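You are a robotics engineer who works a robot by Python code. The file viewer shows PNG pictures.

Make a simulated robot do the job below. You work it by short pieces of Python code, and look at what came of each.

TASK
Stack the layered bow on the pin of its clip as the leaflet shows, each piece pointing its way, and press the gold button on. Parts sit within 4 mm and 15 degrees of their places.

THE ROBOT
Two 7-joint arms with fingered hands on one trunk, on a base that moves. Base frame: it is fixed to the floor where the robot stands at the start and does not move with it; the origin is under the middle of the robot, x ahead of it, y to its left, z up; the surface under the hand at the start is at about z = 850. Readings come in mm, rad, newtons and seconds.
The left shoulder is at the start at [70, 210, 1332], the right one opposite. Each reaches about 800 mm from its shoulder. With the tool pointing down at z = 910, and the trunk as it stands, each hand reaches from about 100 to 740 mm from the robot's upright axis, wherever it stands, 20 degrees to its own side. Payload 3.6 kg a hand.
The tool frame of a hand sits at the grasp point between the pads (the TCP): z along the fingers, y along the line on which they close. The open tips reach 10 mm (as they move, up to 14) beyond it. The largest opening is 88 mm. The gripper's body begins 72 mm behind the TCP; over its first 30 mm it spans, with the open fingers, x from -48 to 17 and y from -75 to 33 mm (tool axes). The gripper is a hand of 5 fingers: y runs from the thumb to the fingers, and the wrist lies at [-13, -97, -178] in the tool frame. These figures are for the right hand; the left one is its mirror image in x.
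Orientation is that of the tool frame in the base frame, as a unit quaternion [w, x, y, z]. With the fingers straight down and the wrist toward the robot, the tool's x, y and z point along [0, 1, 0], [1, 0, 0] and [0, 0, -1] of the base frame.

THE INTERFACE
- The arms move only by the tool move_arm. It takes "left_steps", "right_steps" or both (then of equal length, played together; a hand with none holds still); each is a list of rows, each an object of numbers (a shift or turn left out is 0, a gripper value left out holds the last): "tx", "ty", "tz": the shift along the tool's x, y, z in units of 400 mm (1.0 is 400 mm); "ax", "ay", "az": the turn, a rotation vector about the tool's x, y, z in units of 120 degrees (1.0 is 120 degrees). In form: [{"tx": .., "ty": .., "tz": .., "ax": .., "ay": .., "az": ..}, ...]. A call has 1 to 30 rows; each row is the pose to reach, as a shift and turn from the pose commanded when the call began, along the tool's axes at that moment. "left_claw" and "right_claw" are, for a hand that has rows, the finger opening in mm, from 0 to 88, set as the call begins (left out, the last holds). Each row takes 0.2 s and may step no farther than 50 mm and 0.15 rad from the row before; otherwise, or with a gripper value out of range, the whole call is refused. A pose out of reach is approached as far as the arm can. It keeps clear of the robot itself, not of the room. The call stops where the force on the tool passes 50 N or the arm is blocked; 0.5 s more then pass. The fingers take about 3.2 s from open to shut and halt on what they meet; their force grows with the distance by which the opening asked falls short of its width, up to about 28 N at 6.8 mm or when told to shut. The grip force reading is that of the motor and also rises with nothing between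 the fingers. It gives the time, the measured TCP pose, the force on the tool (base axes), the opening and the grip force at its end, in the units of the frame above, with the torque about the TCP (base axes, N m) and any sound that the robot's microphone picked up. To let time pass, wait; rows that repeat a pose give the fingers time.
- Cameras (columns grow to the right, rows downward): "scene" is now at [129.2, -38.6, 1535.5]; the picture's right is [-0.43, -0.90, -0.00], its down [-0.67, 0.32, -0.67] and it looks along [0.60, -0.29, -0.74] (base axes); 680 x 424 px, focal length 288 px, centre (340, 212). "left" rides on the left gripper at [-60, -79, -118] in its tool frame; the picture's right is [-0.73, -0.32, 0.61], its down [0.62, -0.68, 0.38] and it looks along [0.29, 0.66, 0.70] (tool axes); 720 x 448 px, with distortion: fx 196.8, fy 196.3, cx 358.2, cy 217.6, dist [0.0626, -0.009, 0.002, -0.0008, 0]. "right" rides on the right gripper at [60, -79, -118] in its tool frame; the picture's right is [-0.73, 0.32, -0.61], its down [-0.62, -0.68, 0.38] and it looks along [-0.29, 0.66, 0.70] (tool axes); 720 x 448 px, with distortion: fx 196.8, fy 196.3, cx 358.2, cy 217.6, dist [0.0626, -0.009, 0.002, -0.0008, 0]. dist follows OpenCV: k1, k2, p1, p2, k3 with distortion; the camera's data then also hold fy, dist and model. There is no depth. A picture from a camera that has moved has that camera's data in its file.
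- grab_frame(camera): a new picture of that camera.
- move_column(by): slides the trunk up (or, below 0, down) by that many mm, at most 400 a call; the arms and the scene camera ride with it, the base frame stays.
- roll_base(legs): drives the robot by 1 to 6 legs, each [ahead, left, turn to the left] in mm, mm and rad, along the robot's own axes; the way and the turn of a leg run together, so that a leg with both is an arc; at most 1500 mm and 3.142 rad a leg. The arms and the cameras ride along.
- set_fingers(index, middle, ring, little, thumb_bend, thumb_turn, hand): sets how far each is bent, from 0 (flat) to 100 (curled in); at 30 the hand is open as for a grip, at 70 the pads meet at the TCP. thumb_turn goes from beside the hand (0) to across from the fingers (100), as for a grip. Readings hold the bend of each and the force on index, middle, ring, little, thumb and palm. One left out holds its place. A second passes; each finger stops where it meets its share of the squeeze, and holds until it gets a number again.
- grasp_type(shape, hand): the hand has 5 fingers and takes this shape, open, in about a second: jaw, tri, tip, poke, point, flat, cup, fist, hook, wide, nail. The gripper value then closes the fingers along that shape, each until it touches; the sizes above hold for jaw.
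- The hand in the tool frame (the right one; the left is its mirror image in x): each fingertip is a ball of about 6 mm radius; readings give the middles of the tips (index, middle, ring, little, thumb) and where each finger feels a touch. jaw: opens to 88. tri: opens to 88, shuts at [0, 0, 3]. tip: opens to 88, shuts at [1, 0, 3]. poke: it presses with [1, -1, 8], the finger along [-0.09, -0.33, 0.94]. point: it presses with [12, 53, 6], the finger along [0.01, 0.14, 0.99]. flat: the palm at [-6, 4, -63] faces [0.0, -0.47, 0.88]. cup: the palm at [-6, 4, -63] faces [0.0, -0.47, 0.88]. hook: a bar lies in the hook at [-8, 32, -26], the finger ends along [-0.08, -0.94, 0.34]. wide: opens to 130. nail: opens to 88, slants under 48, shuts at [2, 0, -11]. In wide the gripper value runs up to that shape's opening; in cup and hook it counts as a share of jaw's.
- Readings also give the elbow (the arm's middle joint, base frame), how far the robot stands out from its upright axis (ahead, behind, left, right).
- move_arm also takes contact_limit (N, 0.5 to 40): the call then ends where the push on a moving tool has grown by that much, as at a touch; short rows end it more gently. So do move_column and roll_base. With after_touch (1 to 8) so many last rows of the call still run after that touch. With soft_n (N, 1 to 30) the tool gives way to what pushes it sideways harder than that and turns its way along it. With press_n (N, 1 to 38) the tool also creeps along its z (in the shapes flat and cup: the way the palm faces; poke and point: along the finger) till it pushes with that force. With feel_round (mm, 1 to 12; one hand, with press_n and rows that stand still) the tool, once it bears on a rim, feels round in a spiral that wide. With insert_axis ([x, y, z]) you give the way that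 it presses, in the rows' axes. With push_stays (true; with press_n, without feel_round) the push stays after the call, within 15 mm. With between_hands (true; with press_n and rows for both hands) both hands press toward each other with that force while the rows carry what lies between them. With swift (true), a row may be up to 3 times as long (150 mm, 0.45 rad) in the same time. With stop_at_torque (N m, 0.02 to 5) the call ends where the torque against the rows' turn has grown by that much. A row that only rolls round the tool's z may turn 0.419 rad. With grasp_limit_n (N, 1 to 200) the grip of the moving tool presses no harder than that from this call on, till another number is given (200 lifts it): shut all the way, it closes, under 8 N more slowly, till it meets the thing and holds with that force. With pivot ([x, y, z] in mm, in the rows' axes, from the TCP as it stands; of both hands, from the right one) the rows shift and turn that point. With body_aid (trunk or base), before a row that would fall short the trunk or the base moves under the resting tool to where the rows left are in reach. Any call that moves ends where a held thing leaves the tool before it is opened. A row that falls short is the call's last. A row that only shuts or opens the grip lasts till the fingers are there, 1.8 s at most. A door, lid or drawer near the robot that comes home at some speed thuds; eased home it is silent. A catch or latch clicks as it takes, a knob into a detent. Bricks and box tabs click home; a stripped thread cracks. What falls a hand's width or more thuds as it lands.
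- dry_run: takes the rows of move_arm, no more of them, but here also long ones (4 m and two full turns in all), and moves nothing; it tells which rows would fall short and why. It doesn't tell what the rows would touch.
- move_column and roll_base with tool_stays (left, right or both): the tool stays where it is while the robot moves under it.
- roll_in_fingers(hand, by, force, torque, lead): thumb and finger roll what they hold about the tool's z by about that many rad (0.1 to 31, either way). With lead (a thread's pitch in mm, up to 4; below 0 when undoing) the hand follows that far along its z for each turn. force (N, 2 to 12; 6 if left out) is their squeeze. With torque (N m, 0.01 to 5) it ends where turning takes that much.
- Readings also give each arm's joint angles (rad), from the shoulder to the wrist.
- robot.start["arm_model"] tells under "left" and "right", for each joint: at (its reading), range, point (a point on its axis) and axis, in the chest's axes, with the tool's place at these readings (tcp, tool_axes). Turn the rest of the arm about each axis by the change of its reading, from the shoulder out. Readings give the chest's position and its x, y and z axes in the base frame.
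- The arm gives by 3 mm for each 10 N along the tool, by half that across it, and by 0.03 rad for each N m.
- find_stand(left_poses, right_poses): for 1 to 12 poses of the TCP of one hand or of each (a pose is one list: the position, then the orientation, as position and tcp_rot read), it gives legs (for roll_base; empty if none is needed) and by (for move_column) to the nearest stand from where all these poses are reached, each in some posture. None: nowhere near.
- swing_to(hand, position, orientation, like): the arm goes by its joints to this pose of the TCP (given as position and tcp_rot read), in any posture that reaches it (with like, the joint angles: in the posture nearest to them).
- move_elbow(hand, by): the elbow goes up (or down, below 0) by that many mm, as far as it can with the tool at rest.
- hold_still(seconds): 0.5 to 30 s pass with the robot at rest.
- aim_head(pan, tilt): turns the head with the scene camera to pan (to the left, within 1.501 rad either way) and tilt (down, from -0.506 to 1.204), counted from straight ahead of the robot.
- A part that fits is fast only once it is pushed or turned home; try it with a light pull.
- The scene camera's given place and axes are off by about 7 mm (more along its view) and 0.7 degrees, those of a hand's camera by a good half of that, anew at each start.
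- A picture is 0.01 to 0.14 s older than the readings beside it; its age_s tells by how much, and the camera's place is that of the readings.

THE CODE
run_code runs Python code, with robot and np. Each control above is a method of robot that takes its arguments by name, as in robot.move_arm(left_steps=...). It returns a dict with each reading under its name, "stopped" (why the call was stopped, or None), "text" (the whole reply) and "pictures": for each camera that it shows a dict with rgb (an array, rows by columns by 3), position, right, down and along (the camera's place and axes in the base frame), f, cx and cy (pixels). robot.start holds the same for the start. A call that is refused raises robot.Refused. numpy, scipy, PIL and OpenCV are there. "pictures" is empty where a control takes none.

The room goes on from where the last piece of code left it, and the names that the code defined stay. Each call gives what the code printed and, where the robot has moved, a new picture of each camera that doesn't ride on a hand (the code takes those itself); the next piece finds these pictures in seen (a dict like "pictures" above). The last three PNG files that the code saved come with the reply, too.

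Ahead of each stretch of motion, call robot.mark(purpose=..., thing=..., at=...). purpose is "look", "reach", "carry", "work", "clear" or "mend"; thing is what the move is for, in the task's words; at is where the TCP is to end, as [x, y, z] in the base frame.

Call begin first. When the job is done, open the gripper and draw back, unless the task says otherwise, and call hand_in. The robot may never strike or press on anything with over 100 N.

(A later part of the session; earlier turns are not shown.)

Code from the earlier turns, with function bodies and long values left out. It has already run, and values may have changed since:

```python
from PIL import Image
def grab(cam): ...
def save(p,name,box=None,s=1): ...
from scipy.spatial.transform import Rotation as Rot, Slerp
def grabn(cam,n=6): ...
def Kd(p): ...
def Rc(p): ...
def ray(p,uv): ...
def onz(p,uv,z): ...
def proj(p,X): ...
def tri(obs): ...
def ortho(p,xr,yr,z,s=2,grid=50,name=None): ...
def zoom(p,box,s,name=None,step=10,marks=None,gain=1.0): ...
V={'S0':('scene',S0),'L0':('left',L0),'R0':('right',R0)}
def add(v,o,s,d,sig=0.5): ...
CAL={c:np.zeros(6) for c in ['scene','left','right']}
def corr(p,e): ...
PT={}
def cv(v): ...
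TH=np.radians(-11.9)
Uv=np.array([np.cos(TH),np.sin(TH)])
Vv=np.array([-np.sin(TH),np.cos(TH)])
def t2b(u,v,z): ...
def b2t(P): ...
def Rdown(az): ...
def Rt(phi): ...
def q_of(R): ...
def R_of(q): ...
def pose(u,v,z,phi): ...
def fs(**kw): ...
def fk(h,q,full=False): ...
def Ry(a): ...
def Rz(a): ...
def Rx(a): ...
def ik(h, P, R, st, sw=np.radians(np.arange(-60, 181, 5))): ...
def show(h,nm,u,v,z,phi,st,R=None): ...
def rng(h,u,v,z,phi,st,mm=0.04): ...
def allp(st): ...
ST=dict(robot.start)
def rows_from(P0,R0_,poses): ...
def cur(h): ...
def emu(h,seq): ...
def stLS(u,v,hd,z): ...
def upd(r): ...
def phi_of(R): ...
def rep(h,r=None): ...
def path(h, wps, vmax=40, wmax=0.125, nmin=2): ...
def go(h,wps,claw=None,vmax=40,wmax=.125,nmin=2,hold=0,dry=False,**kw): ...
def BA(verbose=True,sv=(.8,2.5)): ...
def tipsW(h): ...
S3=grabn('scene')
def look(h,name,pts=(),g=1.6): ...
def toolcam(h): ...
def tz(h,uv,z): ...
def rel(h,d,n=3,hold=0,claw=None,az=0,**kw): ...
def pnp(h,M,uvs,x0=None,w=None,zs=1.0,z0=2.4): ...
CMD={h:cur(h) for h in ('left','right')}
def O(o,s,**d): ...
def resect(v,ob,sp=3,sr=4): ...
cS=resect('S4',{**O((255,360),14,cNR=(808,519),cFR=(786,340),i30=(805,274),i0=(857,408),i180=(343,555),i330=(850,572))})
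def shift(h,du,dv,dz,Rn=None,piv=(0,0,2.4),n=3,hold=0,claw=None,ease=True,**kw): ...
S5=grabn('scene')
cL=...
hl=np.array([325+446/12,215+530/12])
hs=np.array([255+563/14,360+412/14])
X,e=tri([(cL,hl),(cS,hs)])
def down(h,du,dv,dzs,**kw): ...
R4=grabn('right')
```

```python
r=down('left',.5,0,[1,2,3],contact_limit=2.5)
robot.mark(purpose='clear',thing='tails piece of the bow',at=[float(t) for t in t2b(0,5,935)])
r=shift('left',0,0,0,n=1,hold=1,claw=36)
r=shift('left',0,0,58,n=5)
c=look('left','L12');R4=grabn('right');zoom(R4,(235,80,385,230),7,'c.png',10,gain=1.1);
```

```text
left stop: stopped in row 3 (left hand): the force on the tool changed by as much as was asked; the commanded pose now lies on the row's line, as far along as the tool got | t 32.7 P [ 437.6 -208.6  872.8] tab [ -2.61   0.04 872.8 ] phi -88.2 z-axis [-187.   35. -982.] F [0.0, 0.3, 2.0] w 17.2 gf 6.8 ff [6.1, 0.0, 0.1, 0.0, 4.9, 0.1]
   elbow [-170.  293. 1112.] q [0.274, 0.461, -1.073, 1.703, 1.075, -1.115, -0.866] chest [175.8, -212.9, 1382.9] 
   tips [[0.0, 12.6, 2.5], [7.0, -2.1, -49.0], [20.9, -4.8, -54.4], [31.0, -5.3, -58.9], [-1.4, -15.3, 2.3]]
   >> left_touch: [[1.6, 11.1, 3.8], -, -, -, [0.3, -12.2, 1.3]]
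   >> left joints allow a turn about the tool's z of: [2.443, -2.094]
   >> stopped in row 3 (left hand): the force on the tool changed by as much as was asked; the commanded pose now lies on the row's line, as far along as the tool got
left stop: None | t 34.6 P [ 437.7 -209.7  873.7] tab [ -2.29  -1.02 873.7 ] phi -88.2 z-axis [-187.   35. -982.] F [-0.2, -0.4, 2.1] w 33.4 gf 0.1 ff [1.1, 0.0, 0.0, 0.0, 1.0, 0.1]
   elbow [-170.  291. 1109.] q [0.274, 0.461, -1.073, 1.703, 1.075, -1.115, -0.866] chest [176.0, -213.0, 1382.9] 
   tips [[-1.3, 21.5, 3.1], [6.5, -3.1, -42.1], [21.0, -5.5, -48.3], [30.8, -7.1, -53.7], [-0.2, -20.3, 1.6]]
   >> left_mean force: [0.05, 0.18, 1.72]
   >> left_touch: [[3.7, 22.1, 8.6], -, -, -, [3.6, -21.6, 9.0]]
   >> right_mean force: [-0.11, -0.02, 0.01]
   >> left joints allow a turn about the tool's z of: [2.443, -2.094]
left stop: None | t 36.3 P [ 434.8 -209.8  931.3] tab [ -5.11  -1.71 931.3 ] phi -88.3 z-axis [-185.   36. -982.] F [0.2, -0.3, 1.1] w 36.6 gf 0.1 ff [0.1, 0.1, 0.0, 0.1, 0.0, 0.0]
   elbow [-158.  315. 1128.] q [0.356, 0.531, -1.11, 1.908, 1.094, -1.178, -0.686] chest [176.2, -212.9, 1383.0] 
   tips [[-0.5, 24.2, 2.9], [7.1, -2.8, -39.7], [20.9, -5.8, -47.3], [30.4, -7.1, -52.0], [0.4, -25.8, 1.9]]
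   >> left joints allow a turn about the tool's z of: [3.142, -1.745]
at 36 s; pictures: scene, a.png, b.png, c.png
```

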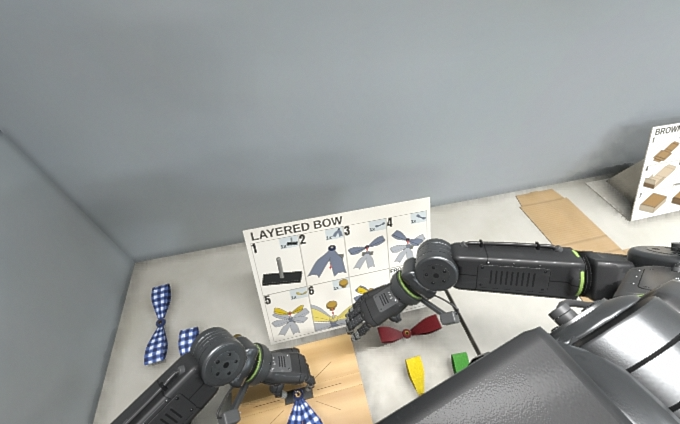

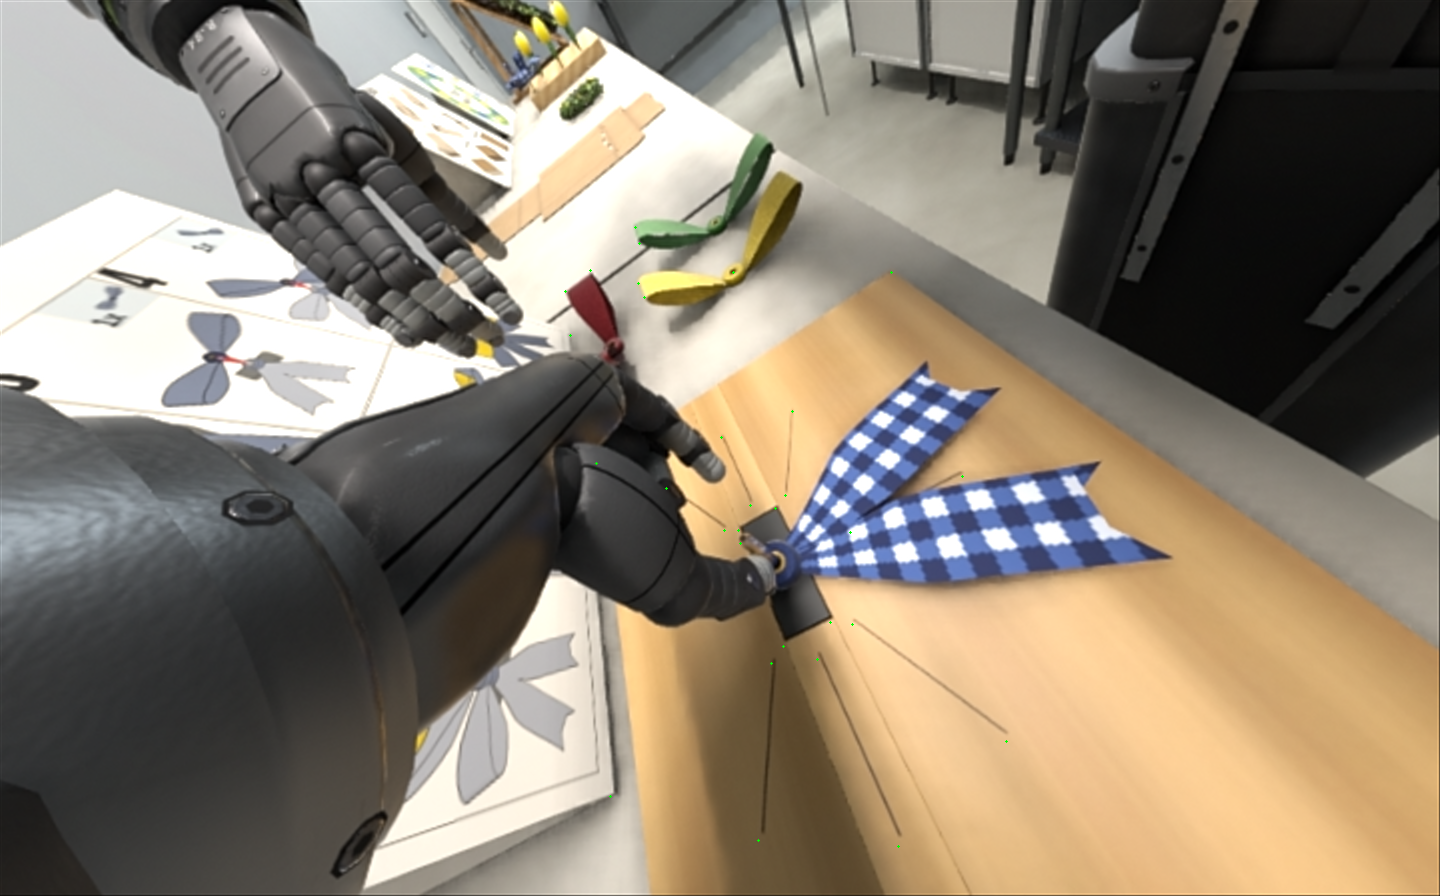

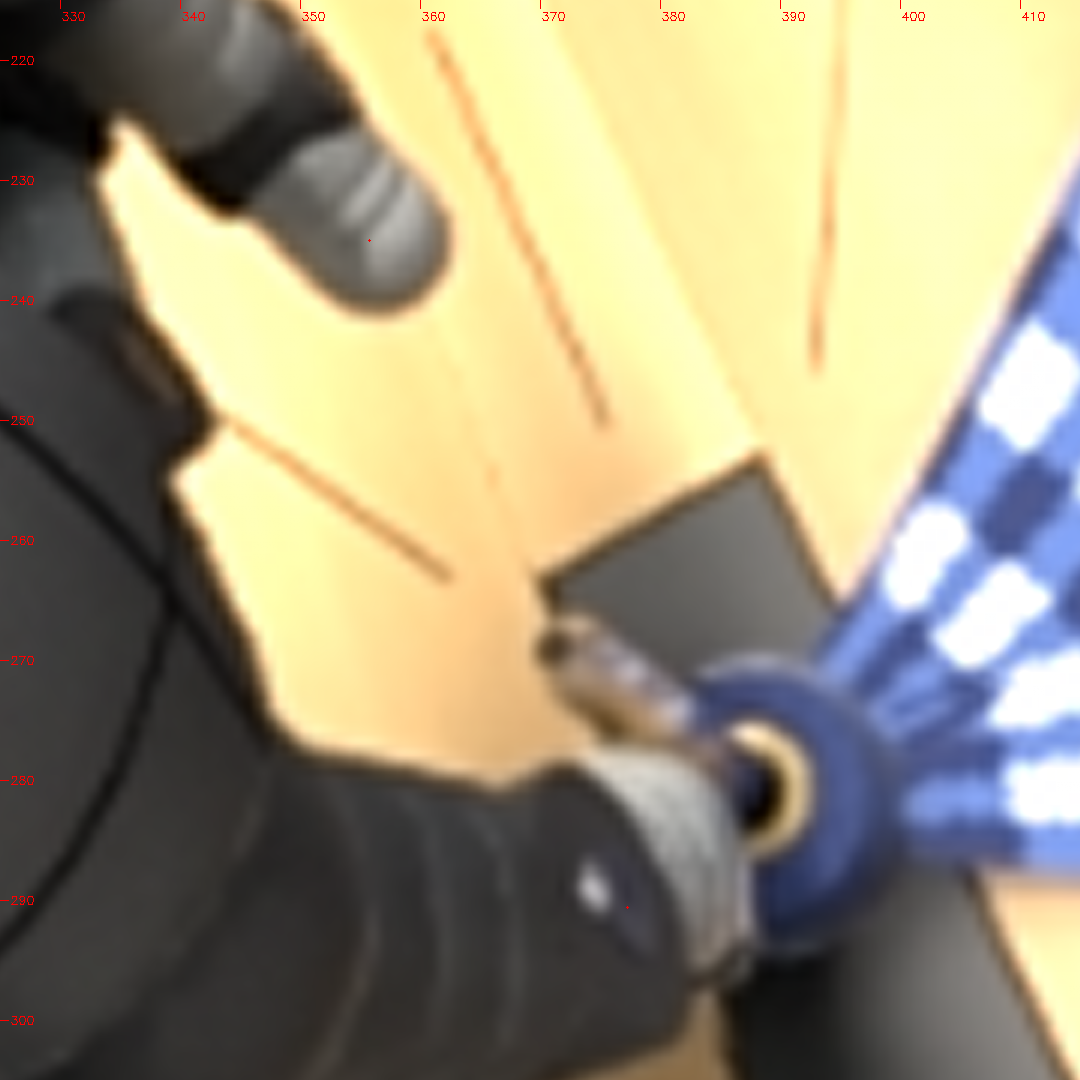

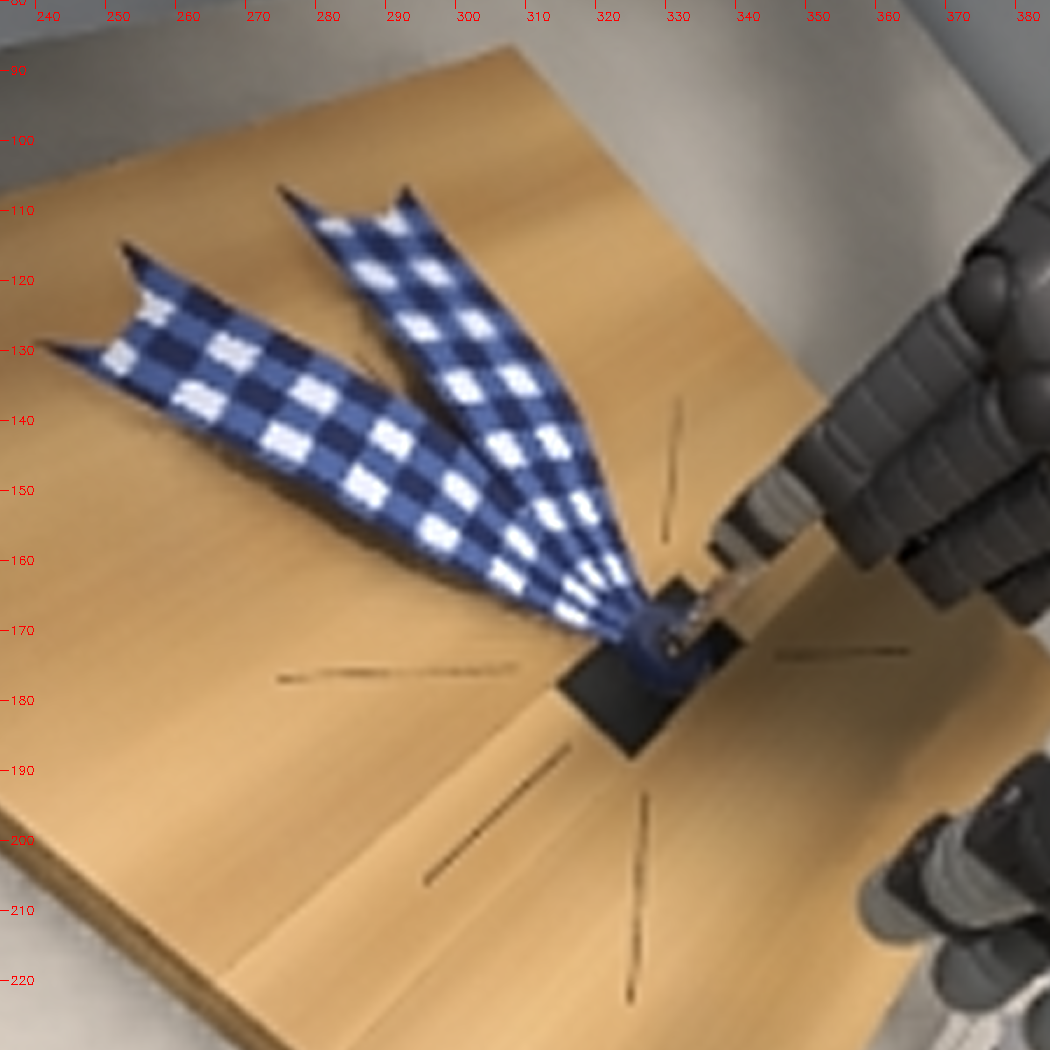

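```python
a=ortho(corr(S3,CAL['scene']),(470,860),(-60,110),868,3,20)
b=ortho(cv('L0'),(470,860),(-60,110),868,3,20)
S6=grabn('scene');cc=dict(cS);cc['rgb']=S6['rgb'];c_=ortho(cc,(470,860),(-60,110),868,3,20)
Image.fromarray(np.hstack([a,b,c_])).save('a.png')
uA,vA,_=b2t(PT['hA'])
wA=[(t2b(110,190,945),Rt(-5)),(t2b(uA-6,vA-6,905),Rt(74)),(t2b(uA,vA+.5,877),Rt(80),1.5)]
go('left',wA,wmax=.135,dry=True)
```

```text
DRY 25 every row is in reach
left fingertips at the last pose, as now bent (base frame): [[748.0, 75.0, 875.0], [731.0, 52.0, 918.0], [717.0, 55.0, 925.0], [708.0, 58.0, 930.0], [730.0, 30.0, 876.0]]
at 36 s; pictures: scene, a.png
```

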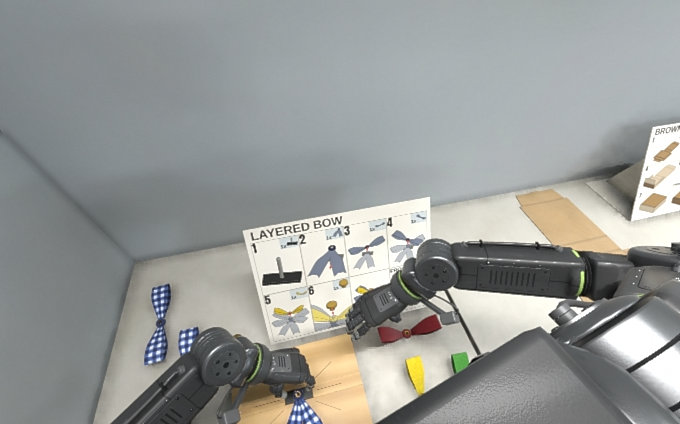

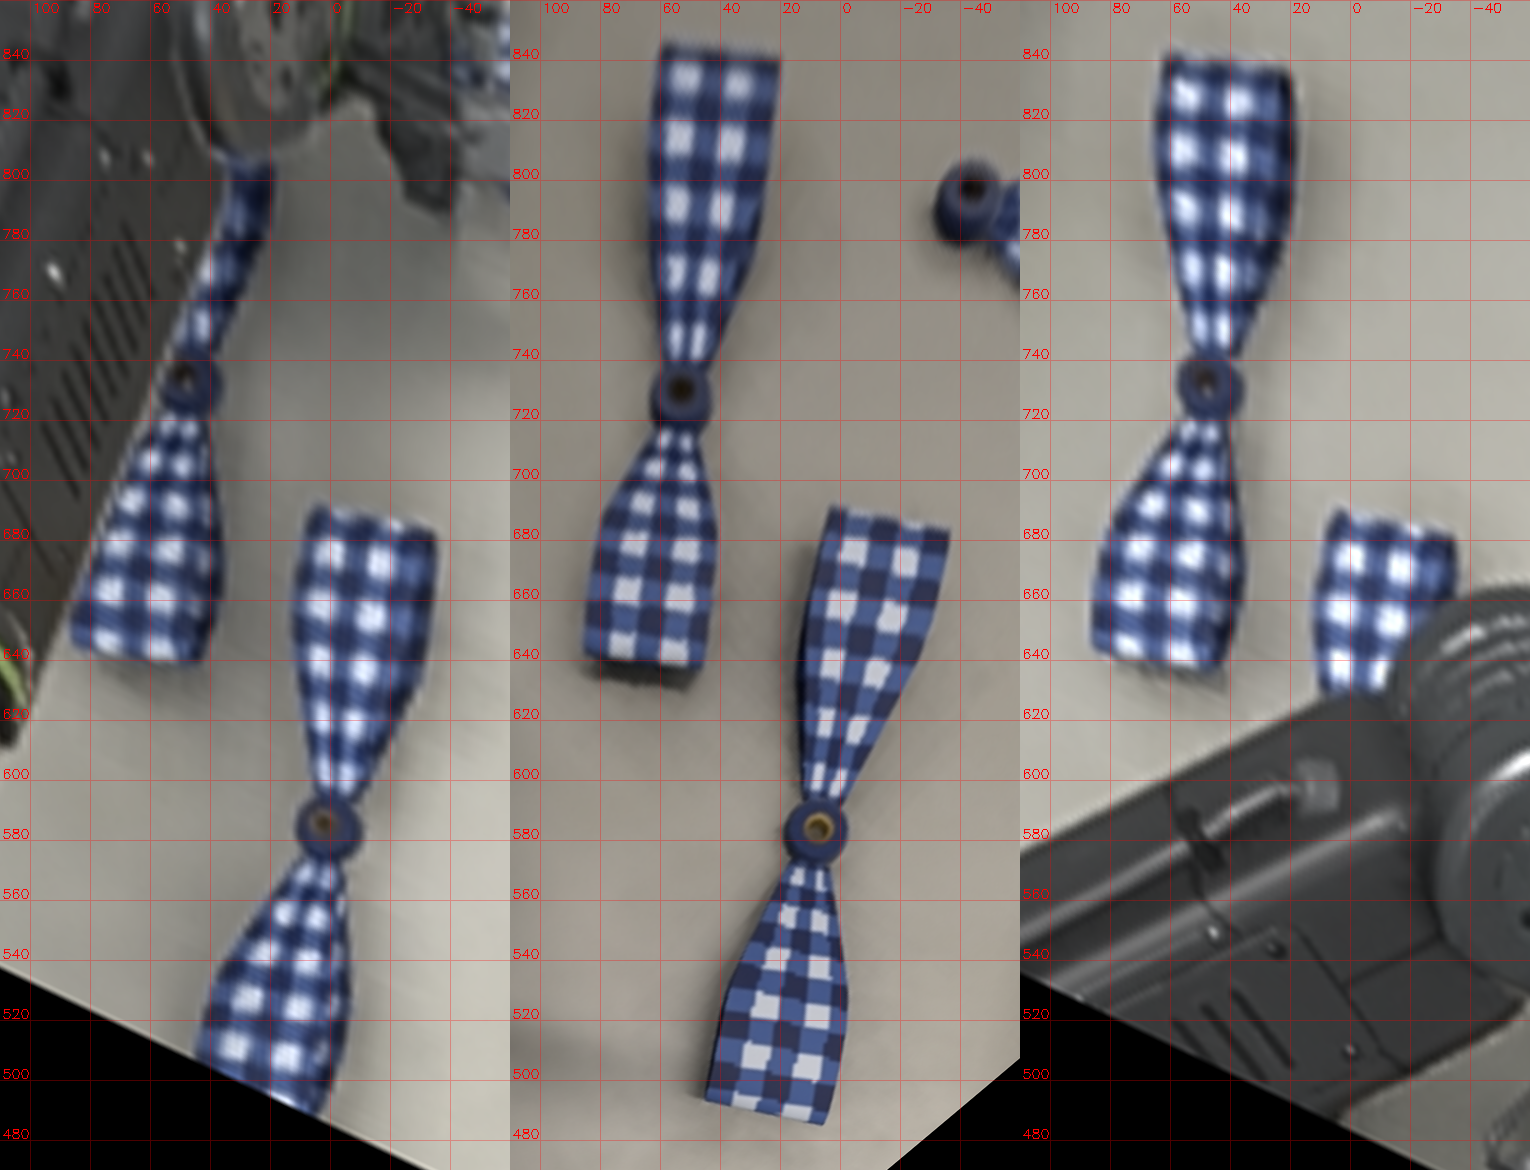

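```python
robot.mark(purpose='reach',thing='first blue loop of the bow',at=[float(t) for t in t2b(uA,vA,860.5)])
CMD['left']=(cur('left')[0]*.5+CMD['left'][0]*.5,CMD['left'][1])
r=go('left',wA,wmax=.135,claw=36)
c=look('left','L13',[PT['hA']])
```

```text
left stop: None | t 41.8 P [737.4  52.7 878.8] tab [236.86 317.54 878.8 ] phi 80.0 z-axis [   -4.     3. -1000.] F [0.0, -0.1, -1.1] w 36.6 gf 0.0 ff [0.0, 0.0, 0.1, 0.0, 0.1, 0.0]
   elbow [ -79.  206. 1120.] q [0.466, 0.058, -0.243, 1.005, -0.49, -1.349, 1.47] chest [176.7, -213.3, 1382.7] 
   tips [[-0.5, 24.2, 2.9], [7.1, -2.8, -39.7], [20.9, -5.8, -47.3], [30.4, -7.1, -52.0], [0.4, -25.8, 1.9]]
   >> left joints allow a turn about the tool's z of: [2.443, -0.524]
at 42 s; pictures: scene, a.png, b.png
```

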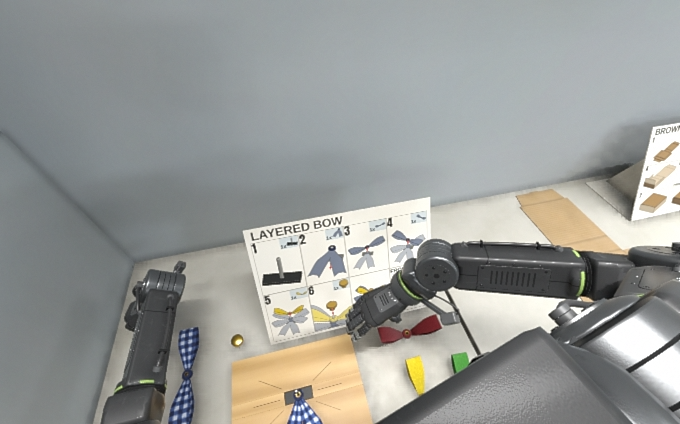

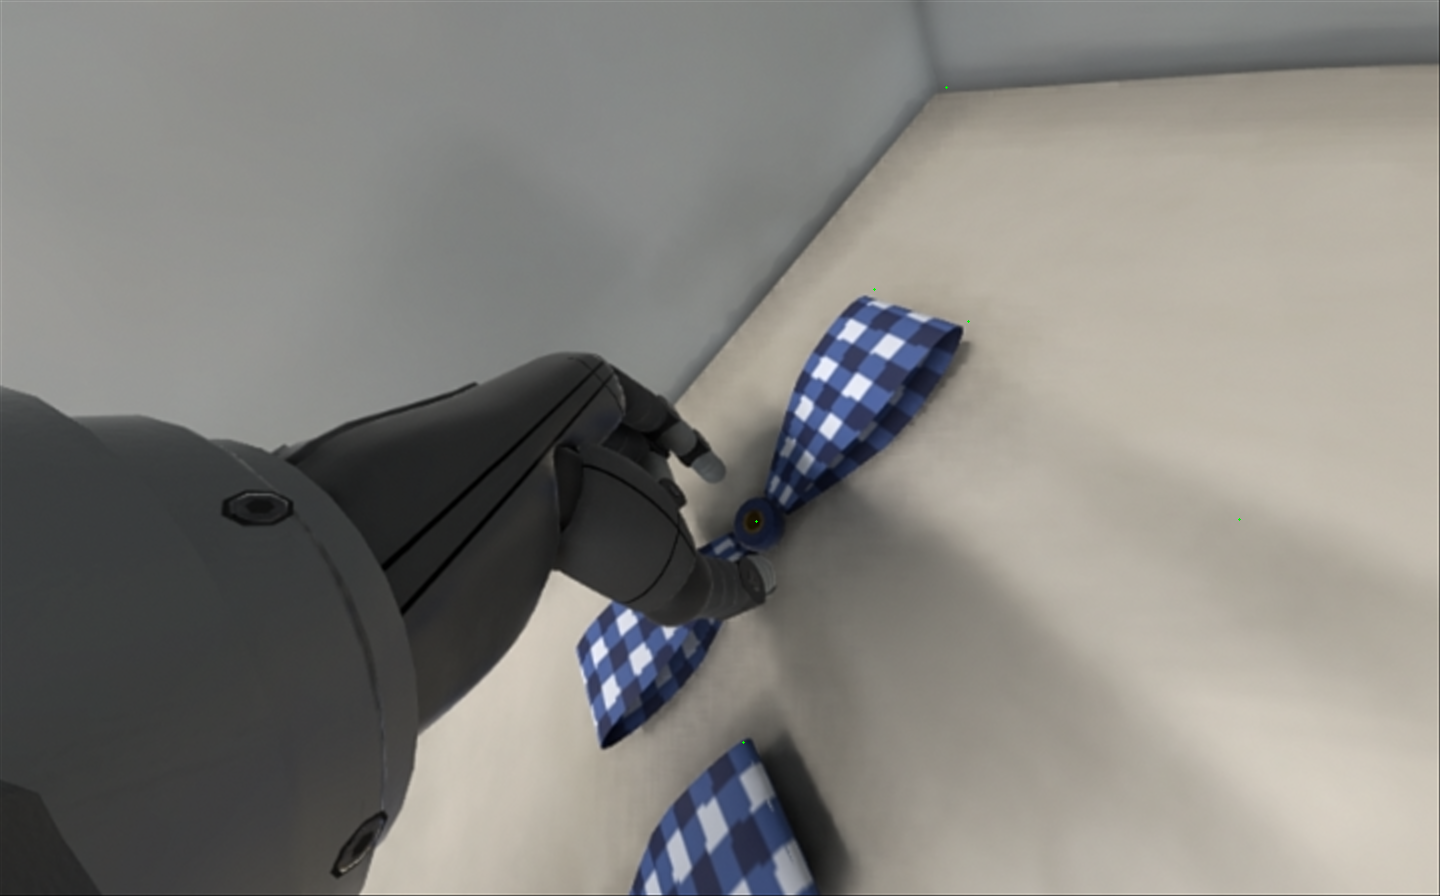

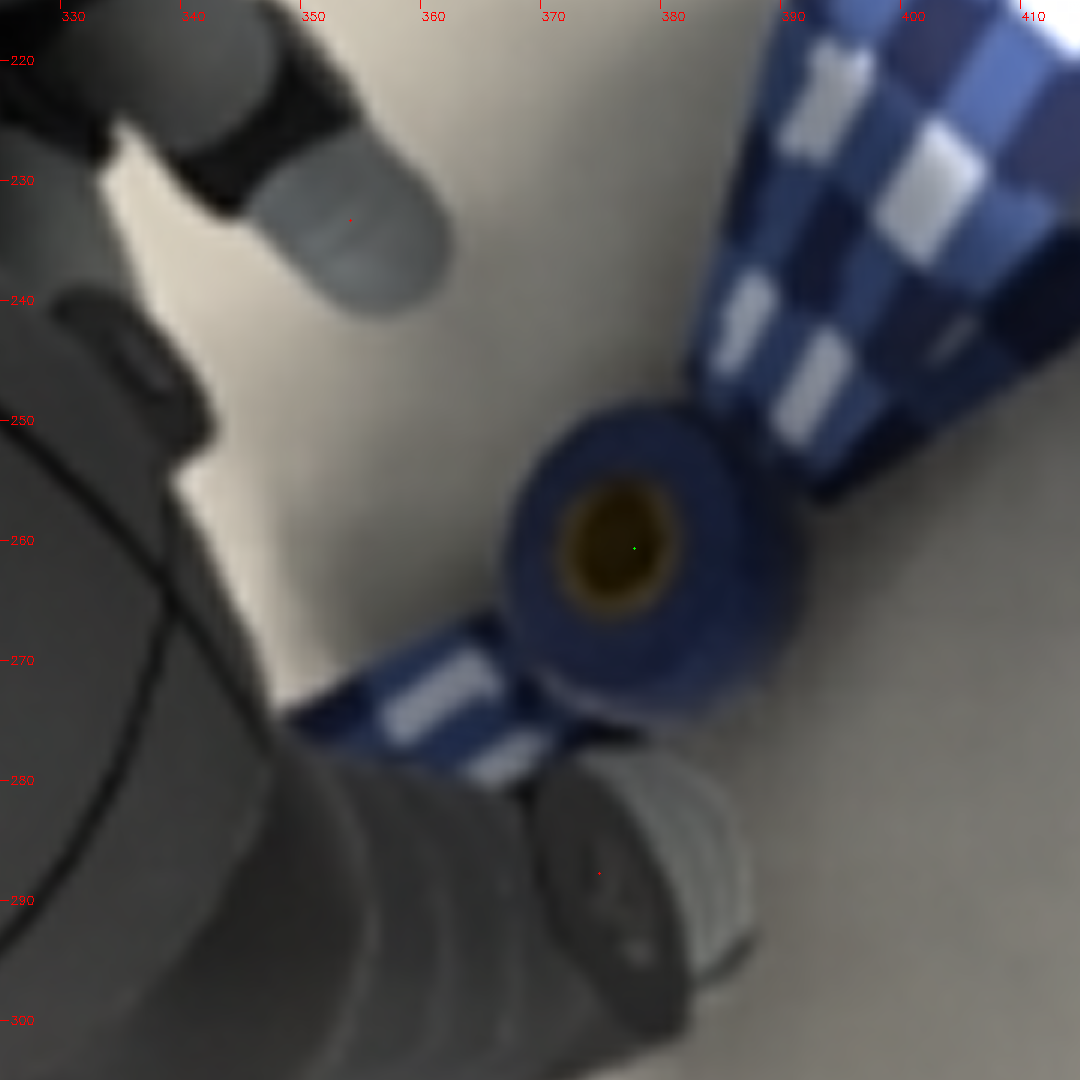

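```python
h_=tz('left',(325+618/12,215+543/12),20);print(h_)
r=rel('left',[h_[0]+.3,h_[1]+.6,13],n=3,hold=3,press_n=2.5)
c=look('left','L14',[PT['hA']])
```

```text
[-0.96  2.29 20.  ]
left stop: None | t 43.3 P [739.9  54.1 860.7] tab [239.02 319.43 860.7 ] phi 80.0 z-axis [   -4.     3. -1000.] F [0.5, -0.3, 0.7] w 36.6 gf 0.0 ff [0.0, 0.0, 0.1, 0.0, 0.0, 0.1]
   elbow [ -72.  206. 1123.] q [0.492, 0.052, -0.244, 0.899, -0.499, -1.278, 1.51] chest [176.8, -213.4, 1382.7] 
   tips [[-0.5, 24.2, 2.9], [7.1, -2.8, -39.7], [20.9, -5.8, -47.3], [30.4, -7.1, -52.0], [0.4, -25.8, 1.9]]
   >> left_mean force: [-0.12, -0.1, -0.5]
   >> right_mean force: [0.19, 0.11, -0.18]
   >> left joints allow a turn about the tool's z of: [2.269, -0.349]
at 43 s; pictures: scene, a.png, b.png
```

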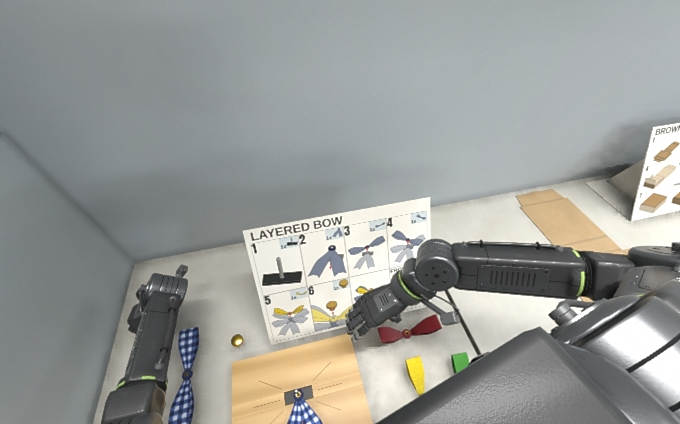

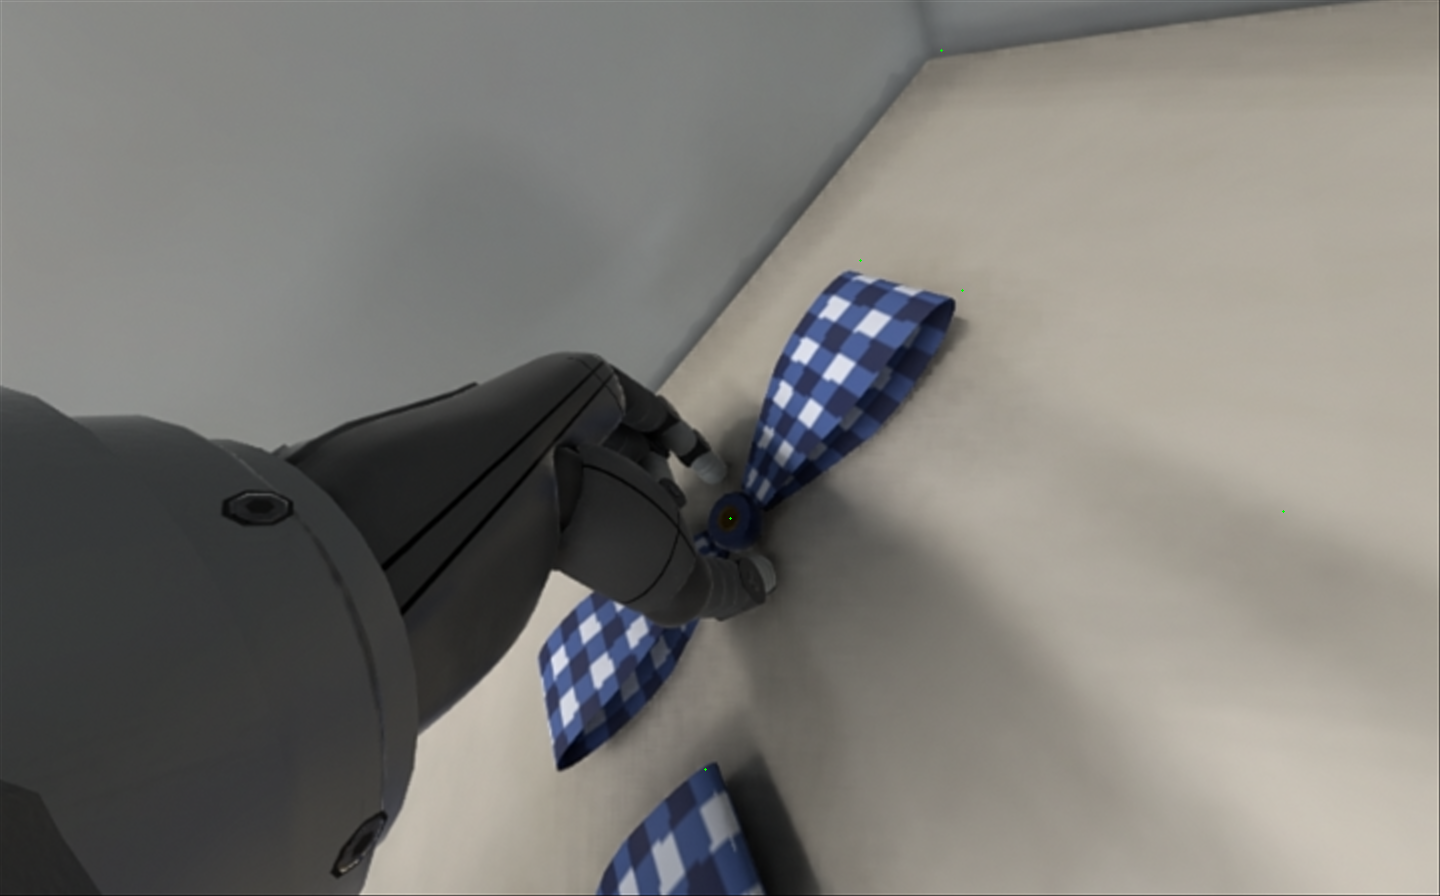

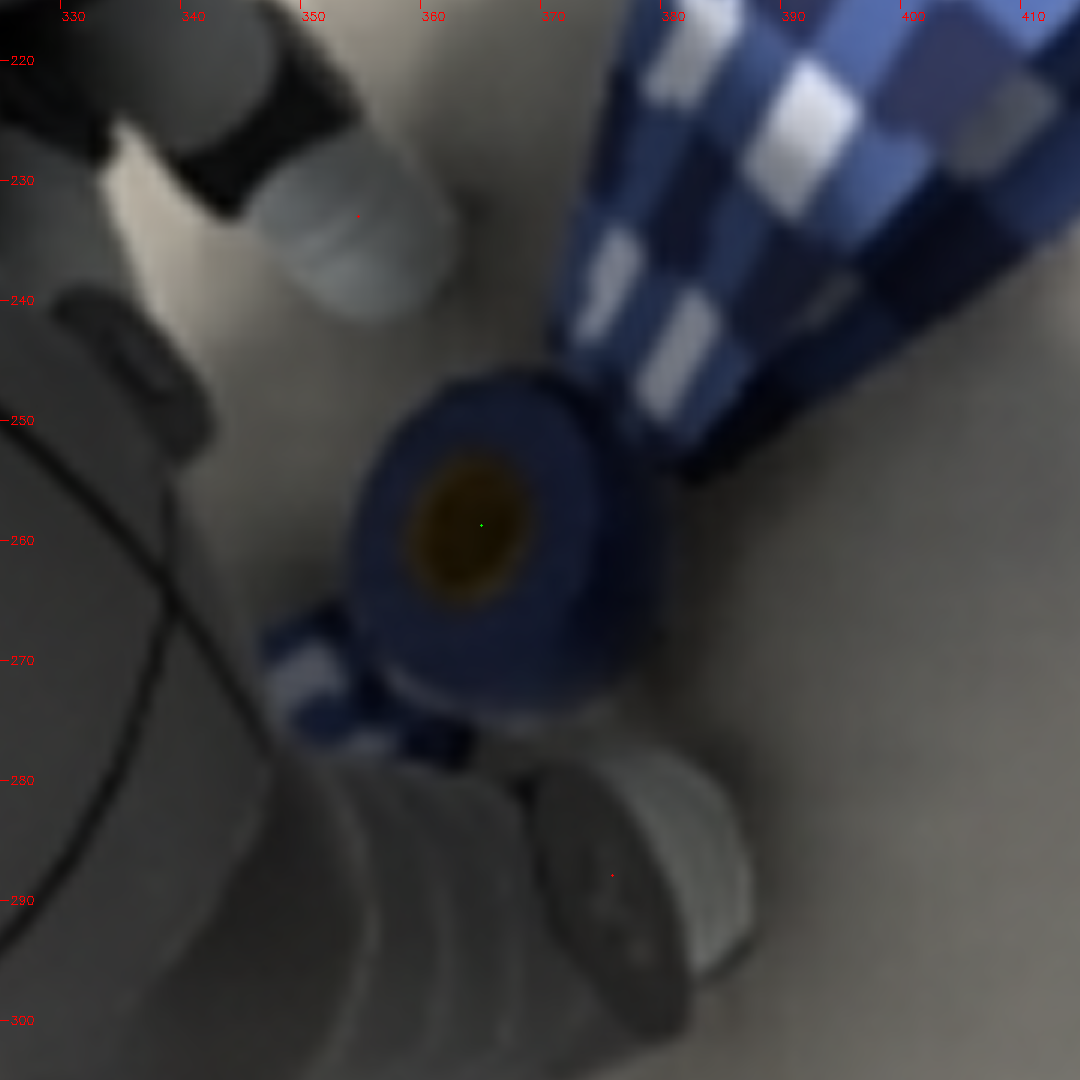

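```python
r=rel('left',[.5,0,0],n=1,hold=2,press_n=2)
if max(r['left_finger forces'])>0.6:
    r=rel('left',[0,0,-.3],n=1,hold=2,claw=0,grasp_limit_n=10)
c=look('left','L15',[PT['hA']])
```

```text
left stop: None | t 44.0 P [739.5  53.1 860.1] tab [238.83 318.37 860.1 ] phi 80.0 z-axis [   -3.     5. -1000.] F [0.5, 1.1, 2.3] w 36.8 gf 0.1 ff [2.2, 0.0, 0.0, 0.0, 0.6, 0.0]
   elbow [ -71.  208. 1125.] q [0.496, 0.051, -0.246, 0.89, -0.501, -1.272, 1.515] chest [176.3, -213.5, 1382.8] 
   tips [[-0.5, 24.2, 2.9], [7.1, -2.8, -39.7], [20.9, -5.8, -47.3], [30.4, -7.1, -52.0], [0.4, -25.8, 1.9]]
   >> left_mean force: [0.09, 0.15, 1.28]
   >> left_touch: [[-3.2, 26.0, 10.2], -, -, -, [-2.7, -28.8, 9.7]]
   >> right_mean force: [-0.18, -0.07, 0.25]
   >> left joints allow a turn about the tool's z of: [2.269, -0.349]
left stop: None | t 46.3 P [739.4  53.2 860.2] tab [238.72 318.44 860.2 ] phi 80.0 z-axis [   -1.     6. -1000.] F [2.2, 0.8, 3.8] w 16.7 gf 9.7 ff [13.2, 0.0, 0.0, 0.1, 9.2, 0.0]
   elbow [ -72.  206. 1124.] q [0.494, 0.051, -0.246, 0.892, -0.503, -1.274, 1.515] chest [176.3, -213.5, 1382.7] 
   tips [[0.1, 13.2, 2.6], [6.7, -2.1, -46.8], [19.1, -5.9, -51.2], [29.5, -7.5, -56.6], [-1.1, -15.0, 2.5]]
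   >> left_mean force: [0.51, 0.81, 4.17]
   >> left_touch: [[-2.0, 11.1, 5.0], -, -, -, [-0.7, -11.5, 2.5]]
   >> right_mean force: [0.25, -0.06, -0.16]
   >> left joints allow a turn about the tool's z of: [2.269, -0.349]
at 46 s; pictures: scene, a.png, b.png
```

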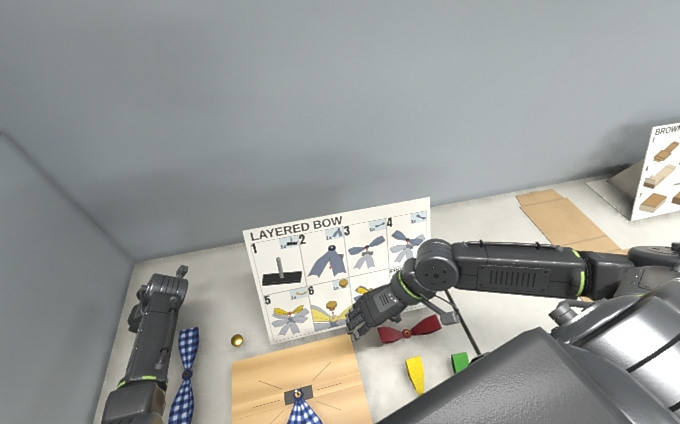

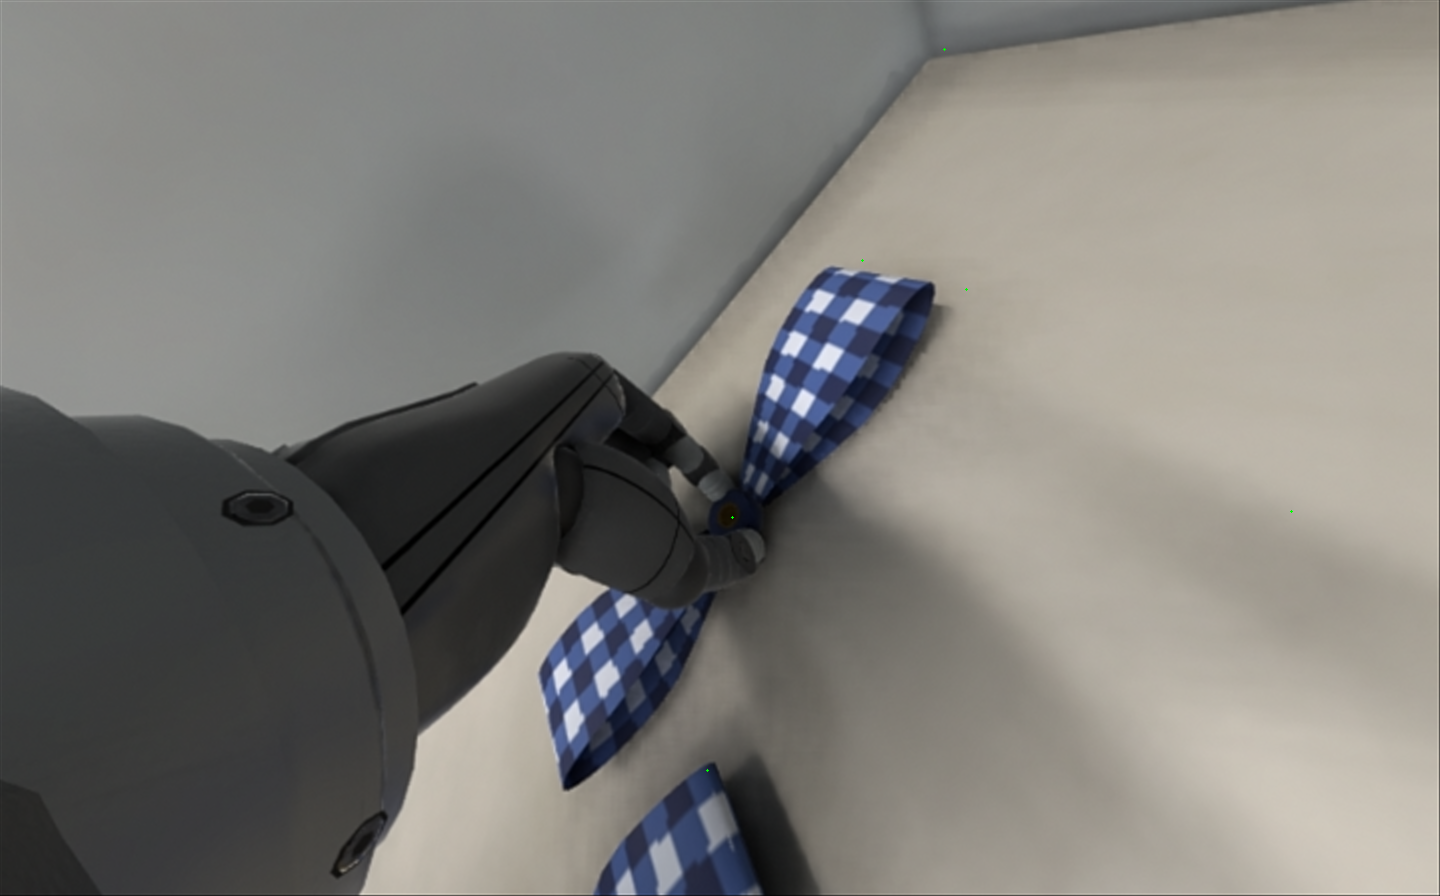

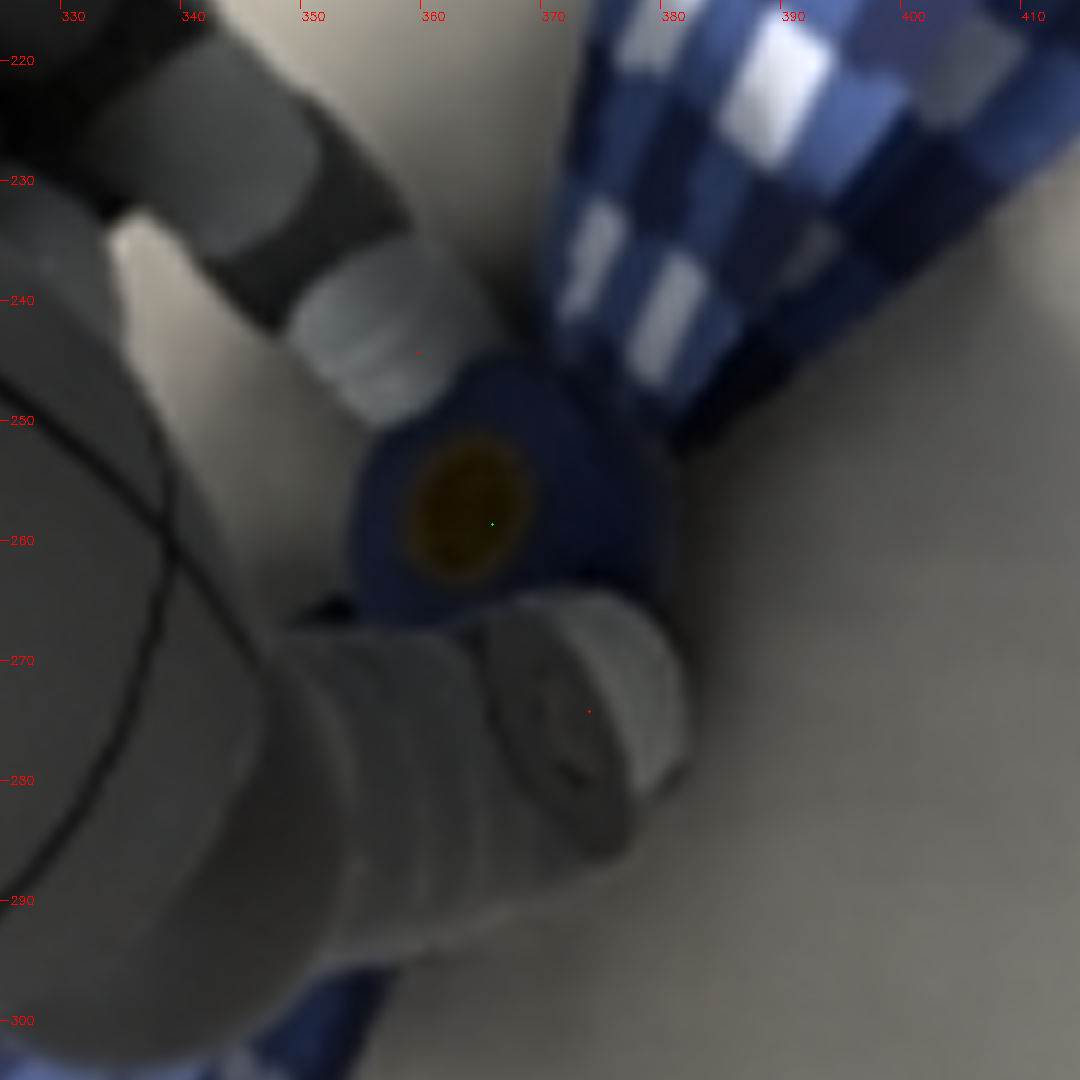

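```python
def stand():
    x,y,hd=ST['robot x, y, heading'];u,v,_=b2t([x,y,0]);return (u,v,np.degrees(hd-TH),ST['chest position'][2])
def emu(h,seq):
    x,y,hd=ST['robot x, y, heading'];ps=[]
    for st,(u,v,z,phi) in seq:
        Rb=Rz(hd)@Rz(np.radians(st[2])).T;p=Rb@(np.array([u,v,z])-[st[0],st[1],st[3]])+[x,y,ST['chest position'][2]];ps.append((p,Rb@Rdown(phi)))
    r=robot.dry_run(**{h+'_steps':rows_from(*cur(h),ps)});return r['text'].split('\n'+h+' fingertips')[0][:170]
F=stand();print(F)
for B in [(-390,-90,12,1383),(-400,-80,12,1383),(-385,-110,12,1383),(-410,-90,5,1383),(-410,-70,8,1383),(-400,-110,3,1383)]:
    print(B)
    for nm,h,a in [('pin11','left',(0,0,930,11)),('B-90','left',(100,240,860,-90)),('B-80','left',(100,240,860,-80)),('B-80hi','left',(100,240,905,-80)),('pin-20','left',(0,0,930,-20)),('btn','left',(146,128,865,-20)),('Y100','right',(-70,-260,860,100)),('Y100hi','right',(-70,-260,930,100)),('Rpin0','right',(0,0,930,0)),('Rpin10','right',(0,0,930,10))]: print('  ',nm,rng(h,*a,B))
    print(emu('left',[(F,a) for a in [(239,318,900,75),(165,200,950,30)]]+[(B,a) for a in [(0,0,930,11),(0,0,881,11),(0,0,935,11),(100,240,905,-82),(100,240,858,-82),(100,240,910,-82),(0,0,930,-22),(0,0,889,-22),(0,0,940,-22),(146,128,862,-20),(0,0,940,-20)]]))
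    print(emu('right',[(B,a) for a in [(-70,-260,930,98),(-70,-260,858,98),(-70,-260,940,98),(0,0,930,8),(0,0,897,8),(0,0,960,8)]]))
```

```text
(np.float64(-260.06358137060187), np.float64(-57.58782661533727), np.float64(12.243774677078495), 1382.7)
(-390, -90, 12, 1383)
   pin11 d=408 -30..20 (V 18..188), 85..125 (V 260..260)
   B-90 OUT
   B-80 OUT
   B-80hi d=590 40..125 (V 261..290)
   pin-20 d=402 -30..125 (V 16..303)
   btn d=547 -35..135 (V 75..276)
   Y100 d=426 45..135 (V -428..-528)
   Y100hi d=372 55..130 (V -476..-551)
   Rpin0 d=426 -30..-5 (V -179..-243), 110..130 (V -214..-214)
   Rpin10 d=417 -30..10 (V -184..-284), 95..125 (V -267..-267)
left hand would fall short: row 7 (row 7: the arm is stretched; short by 22.0 mm and 0.0 rad; another posture of the arm reaches the last pose; with body_aid the robot lo
every row is in reach
(-400, -80, 12, 1383)
   pin11 d=418 -30..20 (V 24..190), 85..125 (V 259..259)
   B-90 OUT
   B-80 OUT
   B-80hi d=594 35..125 (V 258..283)
   pin-20 d=411 -30..125 (V 25..303)
   btn d=554 -35..135 (V 86..273)
   Y100 d=433 50..135 (V -433..-519)
   Y100hi d=380 55..130 (V -466..-542)
   Rpin0 d=424 -30..-5 (V -168..-235), 110..130 (V -217..-217)
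   Rpin10 d=416 -30..15 (V -172..-287), 90..125 (V -281..-281)
left hand would fall short: row 7 (row 7: the arm is stretched; short by 29.0 mm and 0.0 rad; another posture of the arm reaches the last pose; with body_aid the robot lo
every row is in reach
(-385, -110, 12, 1383)
   pin11 d=399 -30..30 (V -0..205), 80..125 (V 262..262)
   B-90 OUT
   B-80 OUT
   B-80hi d=593 45..125 (V 249..271)
   pin-20 d=395 -30..125 (V -3..299)
   btn d=545 -40..135 (V 53..268)
   Y100 d=420 40..135 (V -434..-542)
   Y100hi d=365 50..130 (V -483..-565)
   Rpin0 d=436 -30..-10 (V -192..-241), 110..130 (V -214..-214)
   Rpin10 d=427 -30..5 (V -198..-282), 95..130 (V -266..-266)
left hand would fall short: row 7 (row 7: the arm is stretched; short by 28.0 mm and 0.0 rad; another posture of the arm reaches the last pose; with body_aid the robot lo
every row is in reach
(-410, -90, 5, 1383)
   pin11 d=402 -30..20 (V 15..188), 90..125 (V 256..256)
   B-90 OUT
   B-80 OUT
   B-80hi d=586 45..125 (V 267..296)
   pin-20 d=396 -25..125 (V 31..304)
   btn d=542 -45..140 (V 53..279)
   Y100 d=451 45..135 (V -440..-522)
   Y100hi d=400 55..130 (V -487..-547)
   Rpin0 d=454 -25..0 (V -179..-240), 95..130 (V -262..-262)
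   Rpin10 d=446 -25..30 (V -184..-303), 65..130 (V -315..-315)
left hand would fall short: row 7 (row 7: the arm is stretched; short by 16.0 mm and 0.0 rad; another posture of the arm reaches the last pose; with body_aid the robot lo
every row is in reach
(-410, -70, 8, 1383)
   pin11 d=418 -30..15 (V 33..183), 90..125 (V 255..255)
   B-90 OUT
   B-80 OUT
   B-80hi d=587 35..125 (V 269..305)
   pin-20 d=409 -30..125 (V 33..307)
   btn d=550 -40..135 (V 80..282)
   Y100 d=448 50..135 (V -430..-509)
   Y100hi d=397 55..130 (V -463..-534)
   Rpin0 d=433 -30..0 (V -155..-235), 100..130 (V -249..-249)
   Rpin10 d=426 -30..25 (V -159..-295), 75..130 (V -308..-308)
left hand would fall short: row 7 (row 7: the arm is stretched; short by 18.0 mm and 0.0 rad; another posture of the arm reaches the last pose; with body_aid the robot lo
every row is in reach
(-400, -110, 3, 1383)
   pin11 d=384 -30..25 (V -2..195), 90..125 (V 256..256)
   B-90 OUT
   B-80 OUT
   B-80hi d=581 50..125 (V 264..294)
   pin-20 d=380 -25..125 (V 11..302)
   btn d=531 -45..140 (V 31..278)
   Y100 d=446 40..130 (V -448..-536)
   Y100hi d=395 50..130 (V -495..-561)
   Rpin0 d=467 -20..0 (V -204..-248), 95..130 (V -262..-262)
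   Rpin10 d=458 -25..25 (V -198..-301), 70..130 (V -312..-312)
left hand would fall short: row 7 (row 7: the arm is stretched; short by 6.0 mm and 0.0 rad; another posture of the arm reaches the last pose; with body_aid the robot loo
every row is in reach
at 46 s; pictures: scene
```

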